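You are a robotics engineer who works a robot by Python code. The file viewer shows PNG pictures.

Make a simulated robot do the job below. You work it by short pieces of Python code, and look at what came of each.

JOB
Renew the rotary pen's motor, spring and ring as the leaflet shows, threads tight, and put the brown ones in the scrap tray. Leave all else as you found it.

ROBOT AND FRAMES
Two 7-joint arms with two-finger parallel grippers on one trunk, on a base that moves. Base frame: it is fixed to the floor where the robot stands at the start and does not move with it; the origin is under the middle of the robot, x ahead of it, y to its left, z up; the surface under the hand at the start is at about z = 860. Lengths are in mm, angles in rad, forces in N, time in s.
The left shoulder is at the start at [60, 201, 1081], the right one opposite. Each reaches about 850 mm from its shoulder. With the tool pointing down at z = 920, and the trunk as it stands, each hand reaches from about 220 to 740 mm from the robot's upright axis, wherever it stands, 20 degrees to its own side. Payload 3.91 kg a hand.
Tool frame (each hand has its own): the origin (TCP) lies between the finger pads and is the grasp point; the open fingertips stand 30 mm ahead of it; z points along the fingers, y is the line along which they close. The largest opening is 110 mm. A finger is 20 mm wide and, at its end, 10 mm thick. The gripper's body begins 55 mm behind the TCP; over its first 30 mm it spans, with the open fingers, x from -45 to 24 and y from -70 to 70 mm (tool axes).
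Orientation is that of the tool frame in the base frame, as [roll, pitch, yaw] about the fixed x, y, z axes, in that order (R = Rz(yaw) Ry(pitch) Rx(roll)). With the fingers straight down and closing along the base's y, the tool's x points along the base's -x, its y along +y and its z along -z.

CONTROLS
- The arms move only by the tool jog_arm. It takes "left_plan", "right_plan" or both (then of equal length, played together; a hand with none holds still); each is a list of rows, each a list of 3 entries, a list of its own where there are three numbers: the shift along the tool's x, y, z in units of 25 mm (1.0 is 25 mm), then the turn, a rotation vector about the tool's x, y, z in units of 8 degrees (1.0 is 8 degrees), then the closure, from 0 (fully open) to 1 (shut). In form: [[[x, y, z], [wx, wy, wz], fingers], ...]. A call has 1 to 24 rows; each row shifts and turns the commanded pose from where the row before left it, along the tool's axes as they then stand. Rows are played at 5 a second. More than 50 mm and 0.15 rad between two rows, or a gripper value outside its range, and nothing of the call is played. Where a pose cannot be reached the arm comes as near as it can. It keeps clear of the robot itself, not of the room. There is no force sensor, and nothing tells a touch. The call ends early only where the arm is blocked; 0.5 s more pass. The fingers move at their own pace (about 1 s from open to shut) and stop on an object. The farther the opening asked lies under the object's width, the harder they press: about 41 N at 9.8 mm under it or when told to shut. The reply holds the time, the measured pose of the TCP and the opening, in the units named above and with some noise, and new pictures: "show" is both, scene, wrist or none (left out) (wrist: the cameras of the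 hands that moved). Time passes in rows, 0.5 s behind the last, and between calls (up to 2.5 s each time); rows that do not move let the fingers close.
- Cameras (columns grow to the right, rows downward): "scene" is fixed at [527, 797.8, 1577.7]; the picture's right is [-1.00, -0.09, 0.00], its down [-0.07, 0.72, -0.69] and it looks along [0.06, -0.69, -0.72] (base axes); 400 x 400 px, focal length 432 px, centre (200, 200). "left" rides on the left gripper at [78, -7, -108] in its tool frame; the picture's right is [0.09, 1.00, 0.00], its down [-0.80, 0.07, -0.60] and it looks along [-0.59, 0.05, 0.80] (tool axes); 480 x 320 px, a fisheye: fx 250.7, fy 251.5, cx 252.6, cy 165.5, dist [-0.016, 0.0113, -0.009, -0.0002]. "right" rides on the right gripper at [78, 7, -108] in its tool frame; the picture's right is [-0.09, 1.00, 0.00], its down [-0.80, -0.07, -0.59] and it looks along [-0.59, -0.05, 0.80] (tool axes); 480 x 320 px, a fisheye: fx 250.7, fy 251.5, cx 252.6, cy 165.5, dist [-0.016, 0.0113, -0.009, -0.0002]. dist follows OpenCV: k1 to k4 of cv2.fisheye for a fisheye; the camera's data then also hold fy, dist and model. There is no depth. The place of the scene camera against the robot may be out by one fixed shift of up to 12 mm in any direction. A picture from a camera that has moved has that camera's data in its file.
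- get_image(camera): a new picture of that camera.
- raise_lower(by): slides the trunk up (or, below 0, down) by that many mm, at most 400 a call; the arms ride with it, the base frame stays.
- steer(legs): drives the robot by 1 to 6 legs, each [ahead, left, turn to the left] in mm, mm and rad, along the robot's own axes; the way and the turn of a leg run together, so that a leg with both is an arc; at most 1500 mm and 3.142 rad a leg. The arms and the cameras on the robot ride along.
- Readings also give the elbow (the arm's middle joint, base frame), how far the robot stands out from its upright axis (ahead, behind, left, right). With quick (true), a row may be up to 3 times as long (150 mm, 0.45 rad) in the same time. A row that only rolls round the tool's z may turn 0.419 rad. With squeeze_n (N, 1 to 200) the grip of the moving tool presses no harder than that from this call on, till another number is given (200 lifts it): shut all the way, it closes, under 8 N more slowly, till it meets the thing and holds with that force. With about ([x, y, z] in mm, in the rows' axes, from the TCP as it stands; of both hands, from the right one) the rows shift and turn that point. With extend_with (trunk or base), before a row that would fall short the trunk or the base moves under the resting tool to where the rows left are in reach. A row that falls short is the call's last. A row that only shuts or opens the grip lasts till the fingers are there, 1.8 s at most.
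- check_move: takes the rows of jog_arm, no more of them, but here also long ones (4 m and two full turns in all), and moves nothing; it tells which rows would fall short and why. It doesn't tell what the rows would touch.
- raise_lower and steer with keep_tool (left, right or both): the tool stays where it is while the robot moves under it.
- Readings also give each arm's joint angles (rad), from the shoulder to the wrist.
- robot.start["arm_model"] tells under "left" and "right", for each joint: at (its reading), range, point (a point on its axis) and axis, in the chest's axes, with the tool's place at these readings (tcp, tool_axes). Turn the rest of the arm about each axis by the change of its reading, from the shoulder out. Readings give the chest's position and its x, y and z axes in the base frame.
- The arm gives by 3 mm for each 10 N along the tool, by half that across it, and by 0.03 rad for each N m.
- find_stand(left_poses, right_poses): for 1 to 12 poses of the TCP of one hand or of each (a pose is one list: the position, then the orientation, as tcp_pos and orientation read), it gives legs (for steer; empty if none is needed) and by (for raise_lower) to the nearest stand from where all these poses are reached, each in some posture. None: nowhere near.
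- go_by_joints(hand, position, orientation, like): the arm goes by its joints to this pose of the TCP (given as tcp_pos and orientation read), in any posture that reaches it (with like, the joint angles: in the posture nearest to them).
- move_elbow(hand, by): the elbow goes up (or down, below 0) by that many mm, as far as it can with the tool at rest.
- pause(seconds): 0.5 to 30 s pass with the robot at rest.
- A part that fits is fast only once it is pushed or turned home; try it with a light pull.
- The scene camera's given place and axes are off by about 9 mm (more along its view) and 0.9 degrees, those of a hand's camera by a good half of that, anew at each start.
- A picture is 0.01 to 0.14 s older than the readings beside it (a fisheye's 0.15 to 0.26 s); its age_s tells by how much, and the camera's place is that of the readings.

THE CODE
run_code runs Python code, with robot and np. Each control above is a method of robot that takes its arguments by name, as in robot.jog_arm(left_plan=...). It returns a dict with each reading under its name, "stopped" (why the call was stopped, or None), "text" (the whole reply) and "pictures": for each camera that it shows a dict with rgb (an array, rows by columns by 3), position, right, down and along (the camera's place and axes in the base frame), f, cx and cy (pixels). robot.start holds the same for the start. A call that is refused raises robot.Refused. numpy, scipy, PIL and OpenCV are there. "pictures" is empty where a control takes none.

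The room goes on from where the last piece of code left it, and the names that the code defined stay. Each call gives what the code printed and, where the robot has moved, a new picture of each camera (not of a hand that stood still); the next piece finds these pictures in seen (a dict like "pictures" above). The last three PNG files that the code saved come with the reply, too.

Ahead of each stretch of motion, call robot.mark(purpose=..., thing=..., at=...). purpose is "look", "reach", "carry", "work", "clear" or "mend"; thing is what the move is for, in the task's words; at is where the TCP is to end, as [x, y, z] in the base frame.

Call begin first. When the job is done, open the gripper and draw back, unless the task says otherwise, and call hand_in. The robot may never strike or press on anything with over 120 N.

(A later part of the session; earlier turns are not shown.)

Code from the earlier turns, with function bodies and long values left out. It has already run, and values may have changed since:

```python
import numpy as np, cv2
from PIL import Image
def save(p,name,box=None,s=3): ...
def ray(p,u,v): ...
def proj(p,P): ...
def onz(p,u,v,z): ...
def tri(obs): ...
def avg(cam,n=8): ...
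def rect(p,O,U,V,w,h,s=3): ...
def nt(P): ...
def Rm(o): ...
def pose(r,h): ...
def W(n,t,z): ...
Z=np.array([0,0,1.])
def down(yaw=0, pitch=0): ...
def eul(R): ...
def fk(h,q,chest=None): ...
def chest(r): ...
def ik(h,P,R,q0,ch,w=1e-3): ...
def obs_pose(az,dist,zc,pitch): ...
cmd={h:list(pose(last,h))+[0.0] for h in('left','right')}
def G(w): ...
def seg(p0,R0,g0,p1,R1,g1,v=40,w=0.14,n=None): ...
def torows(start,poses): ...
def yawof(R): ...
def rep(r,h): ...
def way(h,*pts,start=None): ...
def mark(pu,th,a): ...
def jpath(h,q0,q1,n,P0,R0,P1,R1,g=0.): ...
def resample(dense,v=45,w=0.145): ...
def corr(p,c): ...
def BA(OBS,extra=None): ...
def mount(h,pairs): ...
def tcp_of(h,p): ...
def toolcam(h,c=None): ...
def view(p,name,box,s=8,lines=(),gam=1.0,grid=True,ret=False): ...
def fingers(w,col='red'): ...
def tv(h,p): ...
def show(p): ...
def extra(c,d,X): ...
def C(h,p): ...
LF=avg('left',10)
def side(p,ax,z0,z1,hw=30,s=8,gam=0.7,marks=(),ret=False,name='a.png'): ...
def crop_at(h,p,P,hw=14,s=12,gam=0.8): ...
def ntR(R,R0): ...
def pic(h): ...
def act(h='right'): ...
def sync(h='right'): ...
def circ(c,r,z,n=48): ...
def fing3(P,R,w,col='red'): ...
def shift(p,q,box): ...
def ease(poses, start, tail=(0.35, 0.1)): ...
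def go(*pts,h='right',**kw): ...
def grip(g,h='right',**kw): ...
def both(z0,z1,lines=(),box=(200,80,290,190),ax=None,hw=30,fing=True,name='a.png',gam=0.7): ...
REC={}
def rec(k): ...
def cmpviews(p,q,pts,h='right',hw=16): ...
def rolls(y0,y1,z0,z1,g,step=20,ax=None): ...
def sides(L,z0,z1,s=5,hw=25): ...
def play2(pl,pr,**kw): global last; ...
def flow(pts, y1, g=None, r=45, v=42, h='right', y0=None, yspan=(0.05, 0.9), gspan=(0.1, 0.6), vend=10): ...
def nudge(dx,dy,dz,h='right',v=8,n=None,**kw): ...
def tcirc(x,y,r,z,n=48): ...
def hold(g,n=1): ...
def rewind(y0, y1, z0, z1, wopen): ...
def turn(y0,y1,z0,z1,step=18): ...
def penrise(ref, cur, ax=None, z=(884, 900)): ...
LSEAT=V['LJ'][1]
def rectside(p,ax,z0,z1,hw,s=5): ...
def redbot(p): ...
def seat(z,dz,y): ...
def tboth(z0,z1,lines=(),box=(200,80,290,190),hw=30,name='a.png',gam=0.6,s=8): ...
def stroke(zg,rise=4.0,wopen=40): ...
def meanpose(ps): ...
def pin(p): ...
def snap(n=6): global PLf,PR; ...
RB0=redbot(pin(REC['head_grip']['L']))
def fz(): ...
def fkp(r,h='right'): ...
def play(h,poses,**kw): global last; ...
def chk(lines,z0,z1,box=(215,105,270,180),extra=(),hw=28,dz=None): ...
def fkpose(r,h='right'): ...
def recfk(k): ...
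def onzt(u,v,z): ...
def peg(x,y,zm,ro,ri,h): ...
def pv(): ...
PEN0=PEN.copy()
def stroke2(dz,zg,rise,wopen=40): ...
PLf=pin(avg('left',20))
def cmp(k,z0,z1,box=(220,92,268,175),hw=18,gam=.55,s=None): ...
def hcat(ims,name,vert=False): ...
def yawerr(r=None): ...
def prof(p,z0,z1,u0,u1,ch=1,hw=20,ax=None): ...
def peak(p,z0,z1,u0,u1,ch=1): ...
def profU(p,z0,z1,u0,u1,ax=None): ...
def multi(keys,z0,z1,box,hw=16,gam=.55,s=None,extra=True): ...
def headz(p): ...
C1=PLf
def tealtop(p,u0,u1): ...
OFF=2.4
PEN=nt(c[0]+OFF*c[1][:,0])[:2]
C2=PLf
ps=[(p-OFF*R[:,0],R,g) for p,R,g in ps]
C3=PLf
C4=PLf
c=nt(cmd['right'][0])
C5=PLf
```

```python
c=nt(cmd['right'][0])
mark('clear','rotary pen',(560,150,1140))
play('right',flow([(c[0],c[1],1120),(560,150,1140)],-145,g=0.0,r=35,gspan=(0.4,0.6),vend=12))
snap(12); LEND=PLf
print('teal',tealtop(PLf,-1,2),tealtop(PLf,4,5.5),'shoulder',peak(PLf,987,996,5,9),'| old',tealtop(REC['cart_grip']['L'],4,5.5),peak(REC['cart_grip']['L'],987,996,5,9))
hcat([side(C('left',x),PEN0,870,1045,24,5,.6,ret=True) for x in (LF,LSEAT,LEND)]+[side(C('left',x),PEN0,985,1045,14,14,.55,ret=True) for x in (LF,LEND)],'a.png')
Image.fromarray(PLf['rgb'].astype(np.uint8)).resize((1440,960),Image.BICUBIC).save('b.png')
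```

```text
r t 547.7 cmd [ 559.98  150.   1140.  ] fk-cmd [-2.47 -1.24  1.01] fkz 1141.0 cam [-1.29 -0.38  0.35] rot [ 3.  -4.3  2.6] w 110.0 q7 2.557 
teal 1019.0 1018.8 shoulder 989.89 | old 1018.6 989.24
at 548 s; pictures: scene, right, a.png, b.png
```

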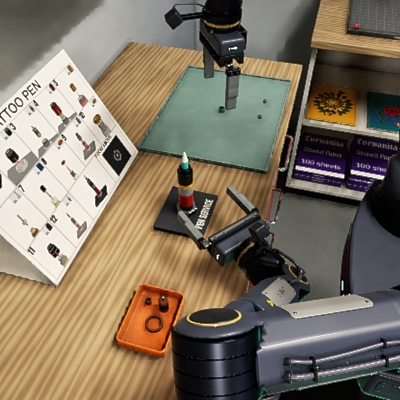

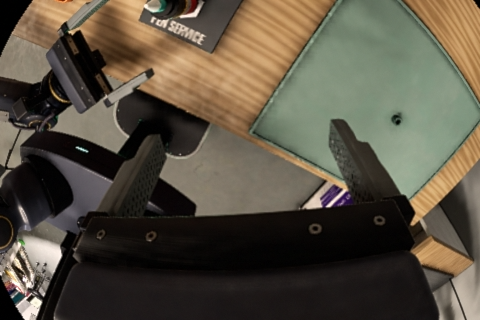

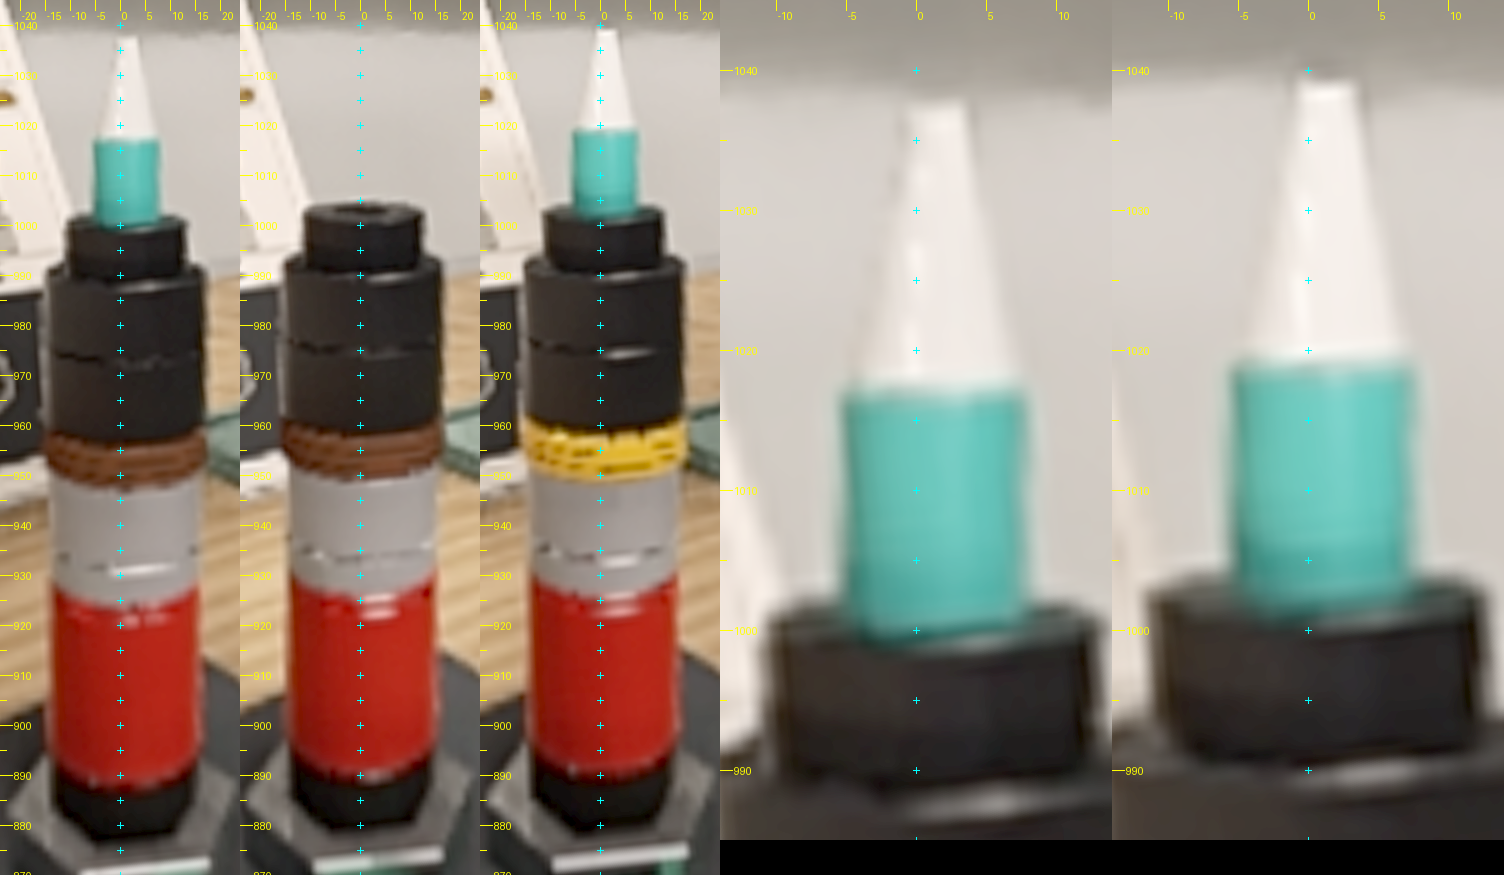

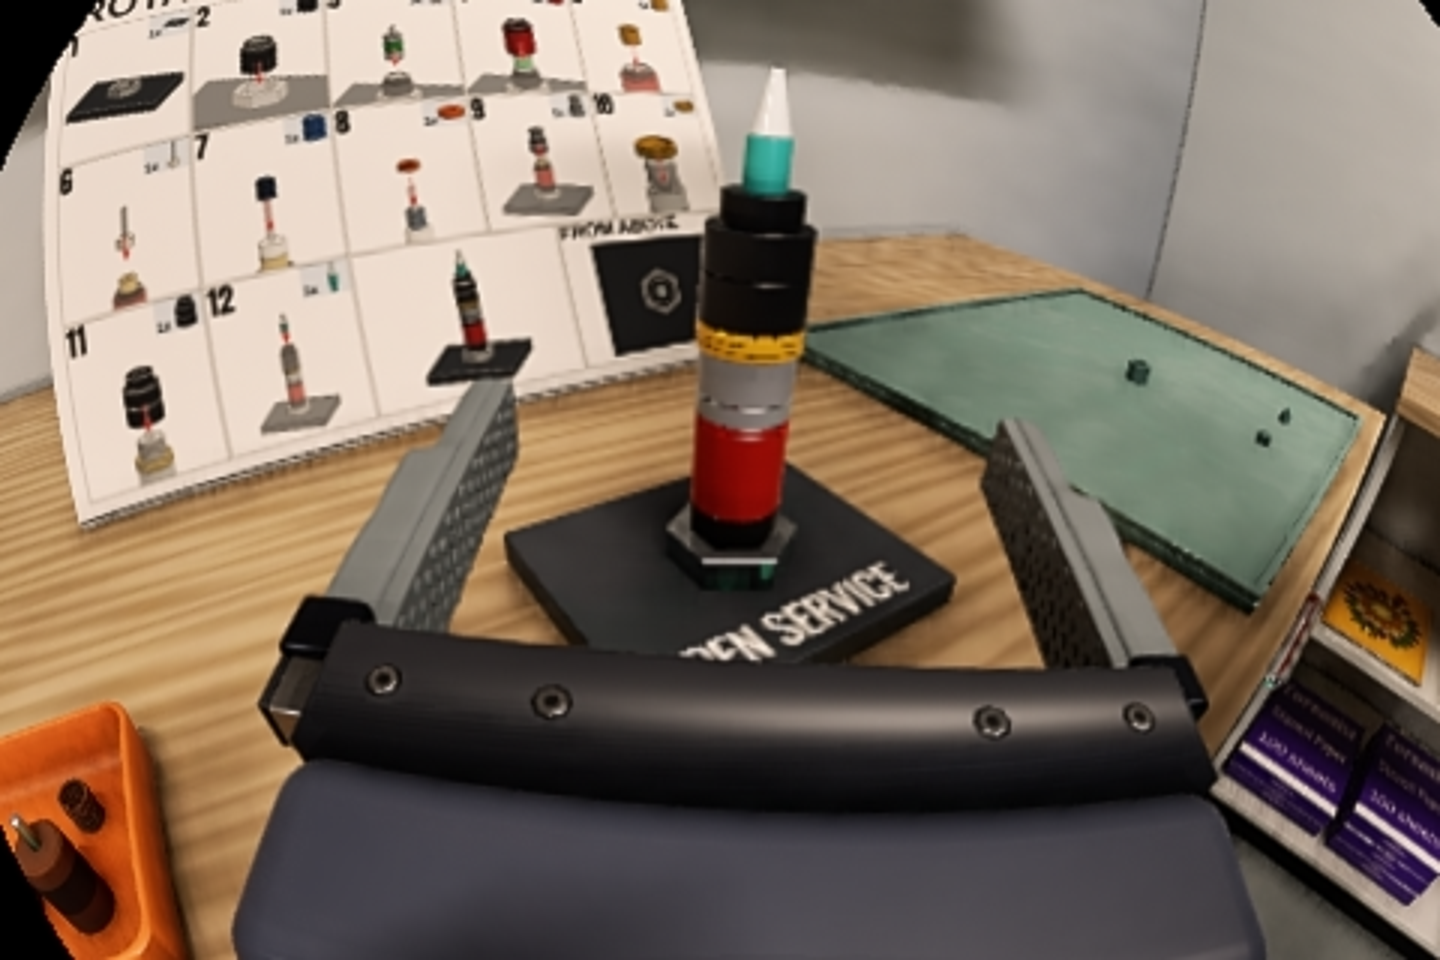

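```python
c=cmd['left']; tgt=nt(c[0]-45*c[1][:,2]+75*Z); print(tgt)
ps=ease(way('left',dict(p=tgt,v=25)),cmd['left'])
ck=robot.check_move(left_plan=torows(cmd['left'],ps)); print(ck['text'][:600])
```

```text
[ 485.91  352.21 1025.01]
every row is in reach
at 548 s; pictures: scene
```

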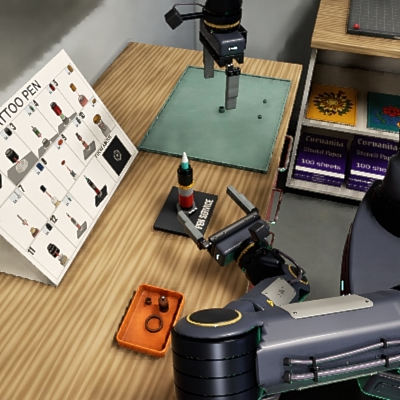

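```python
mark('clear','rotary pen',tgt)
play('left',ps)
s1=avg('scene',6); l1=avg('left',6)
s0=robot.start['pictures']['scene']
hcat([Image.fromarray(x['rgb'].astype(np.uint8)).resize((900,900),Image.BICUBIC) for x in (s0,s1)],'a.png')
Image.fromarray(l1['rgb'].astype(np.uint8)).resize((1440,960),Image.BICUBIC).save('b.png')
```

```text
l t 549.1 cmd [ 485.89  352.19 1025.01] fk-cmd [-1.07  0.34 -0.11] fkz 1024.9 cam [-1.47  1.66 -1.5 ] rot [-0.6  4.1  0. ] w 109.9 q7 -0.808
at 549 s; pictures: scene, left, a.png, b.png
```

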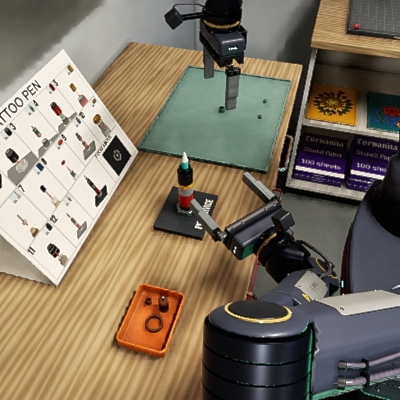

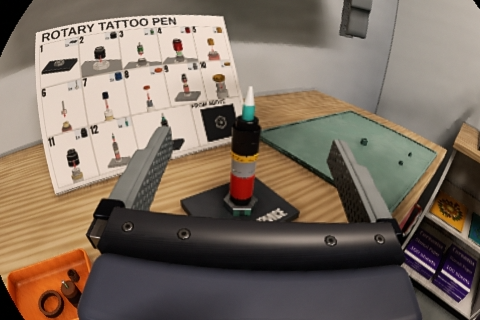

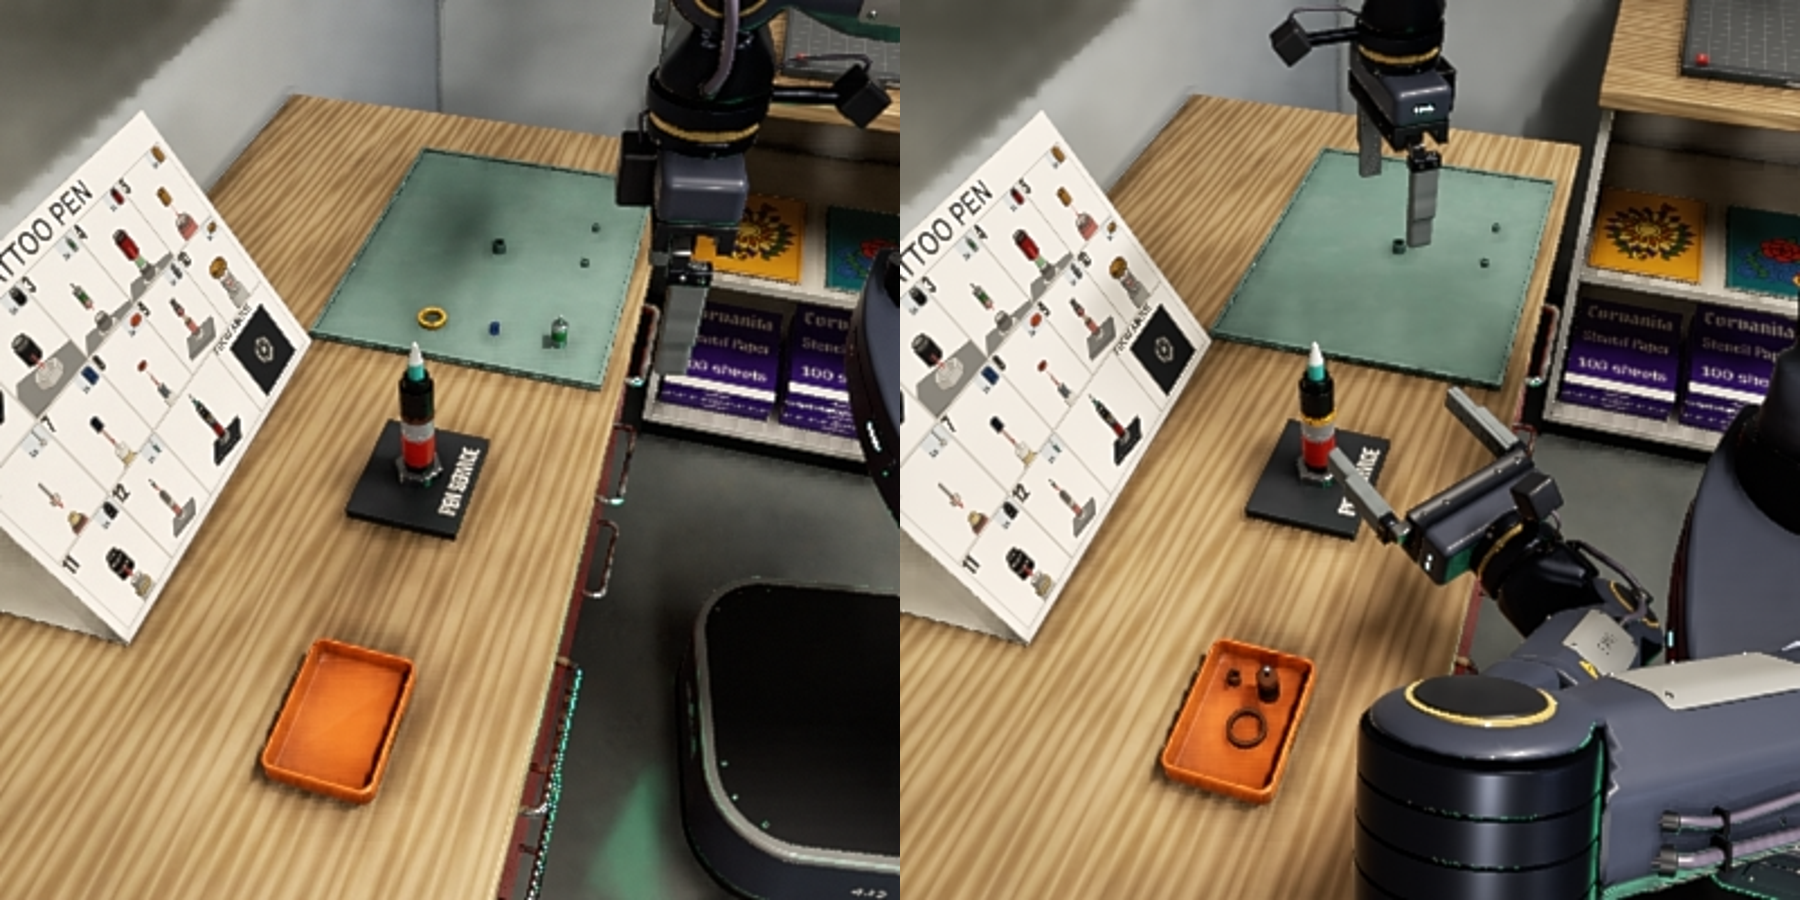

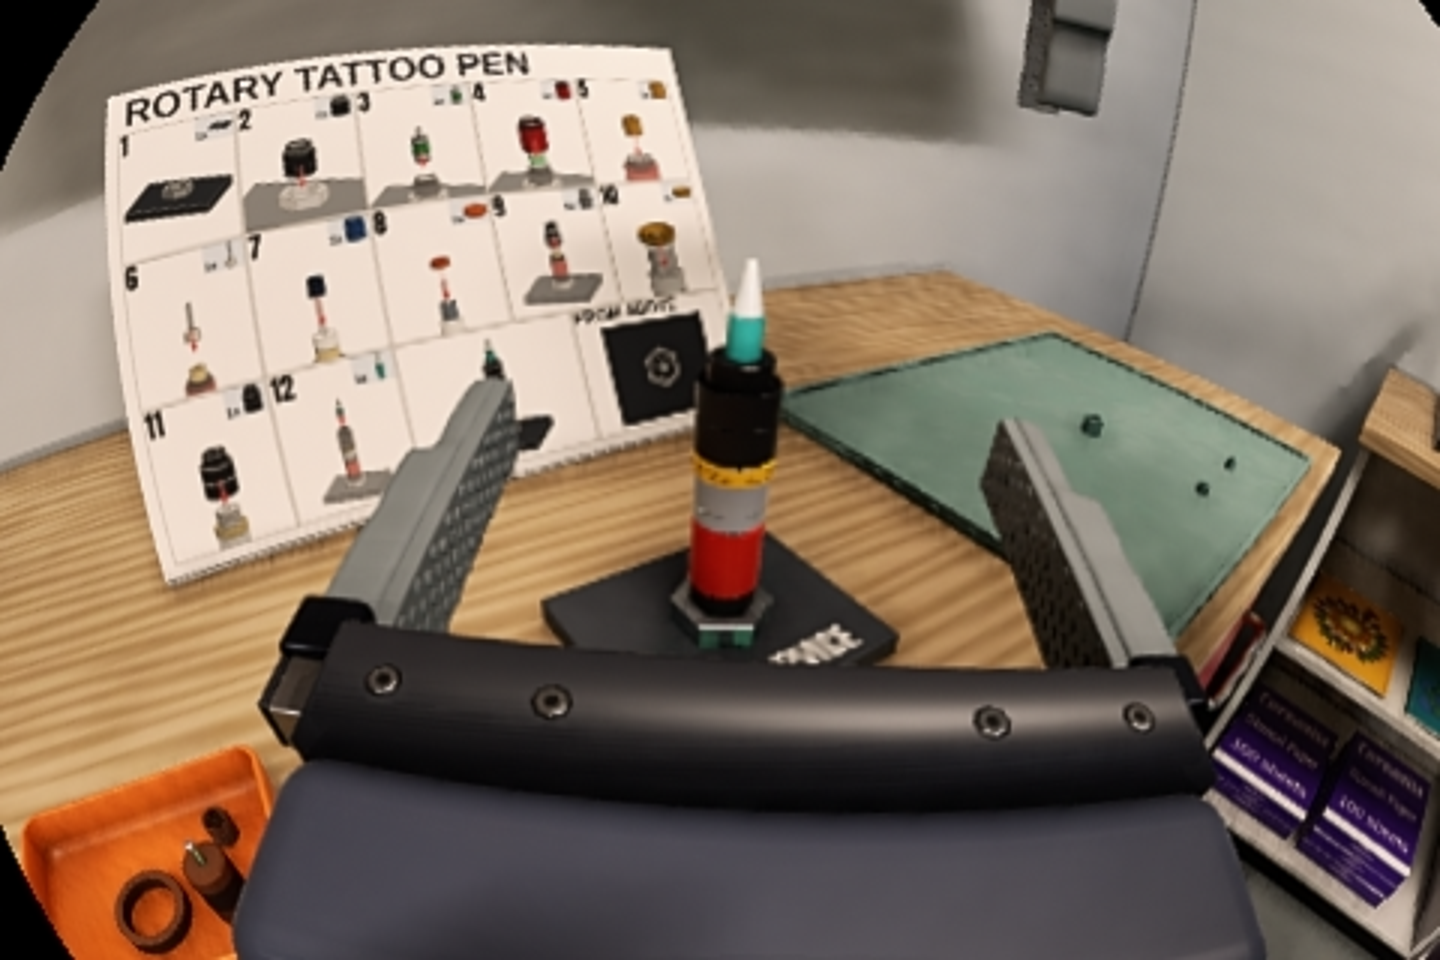

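Request:
hand_in()

```text
Handed in.
```

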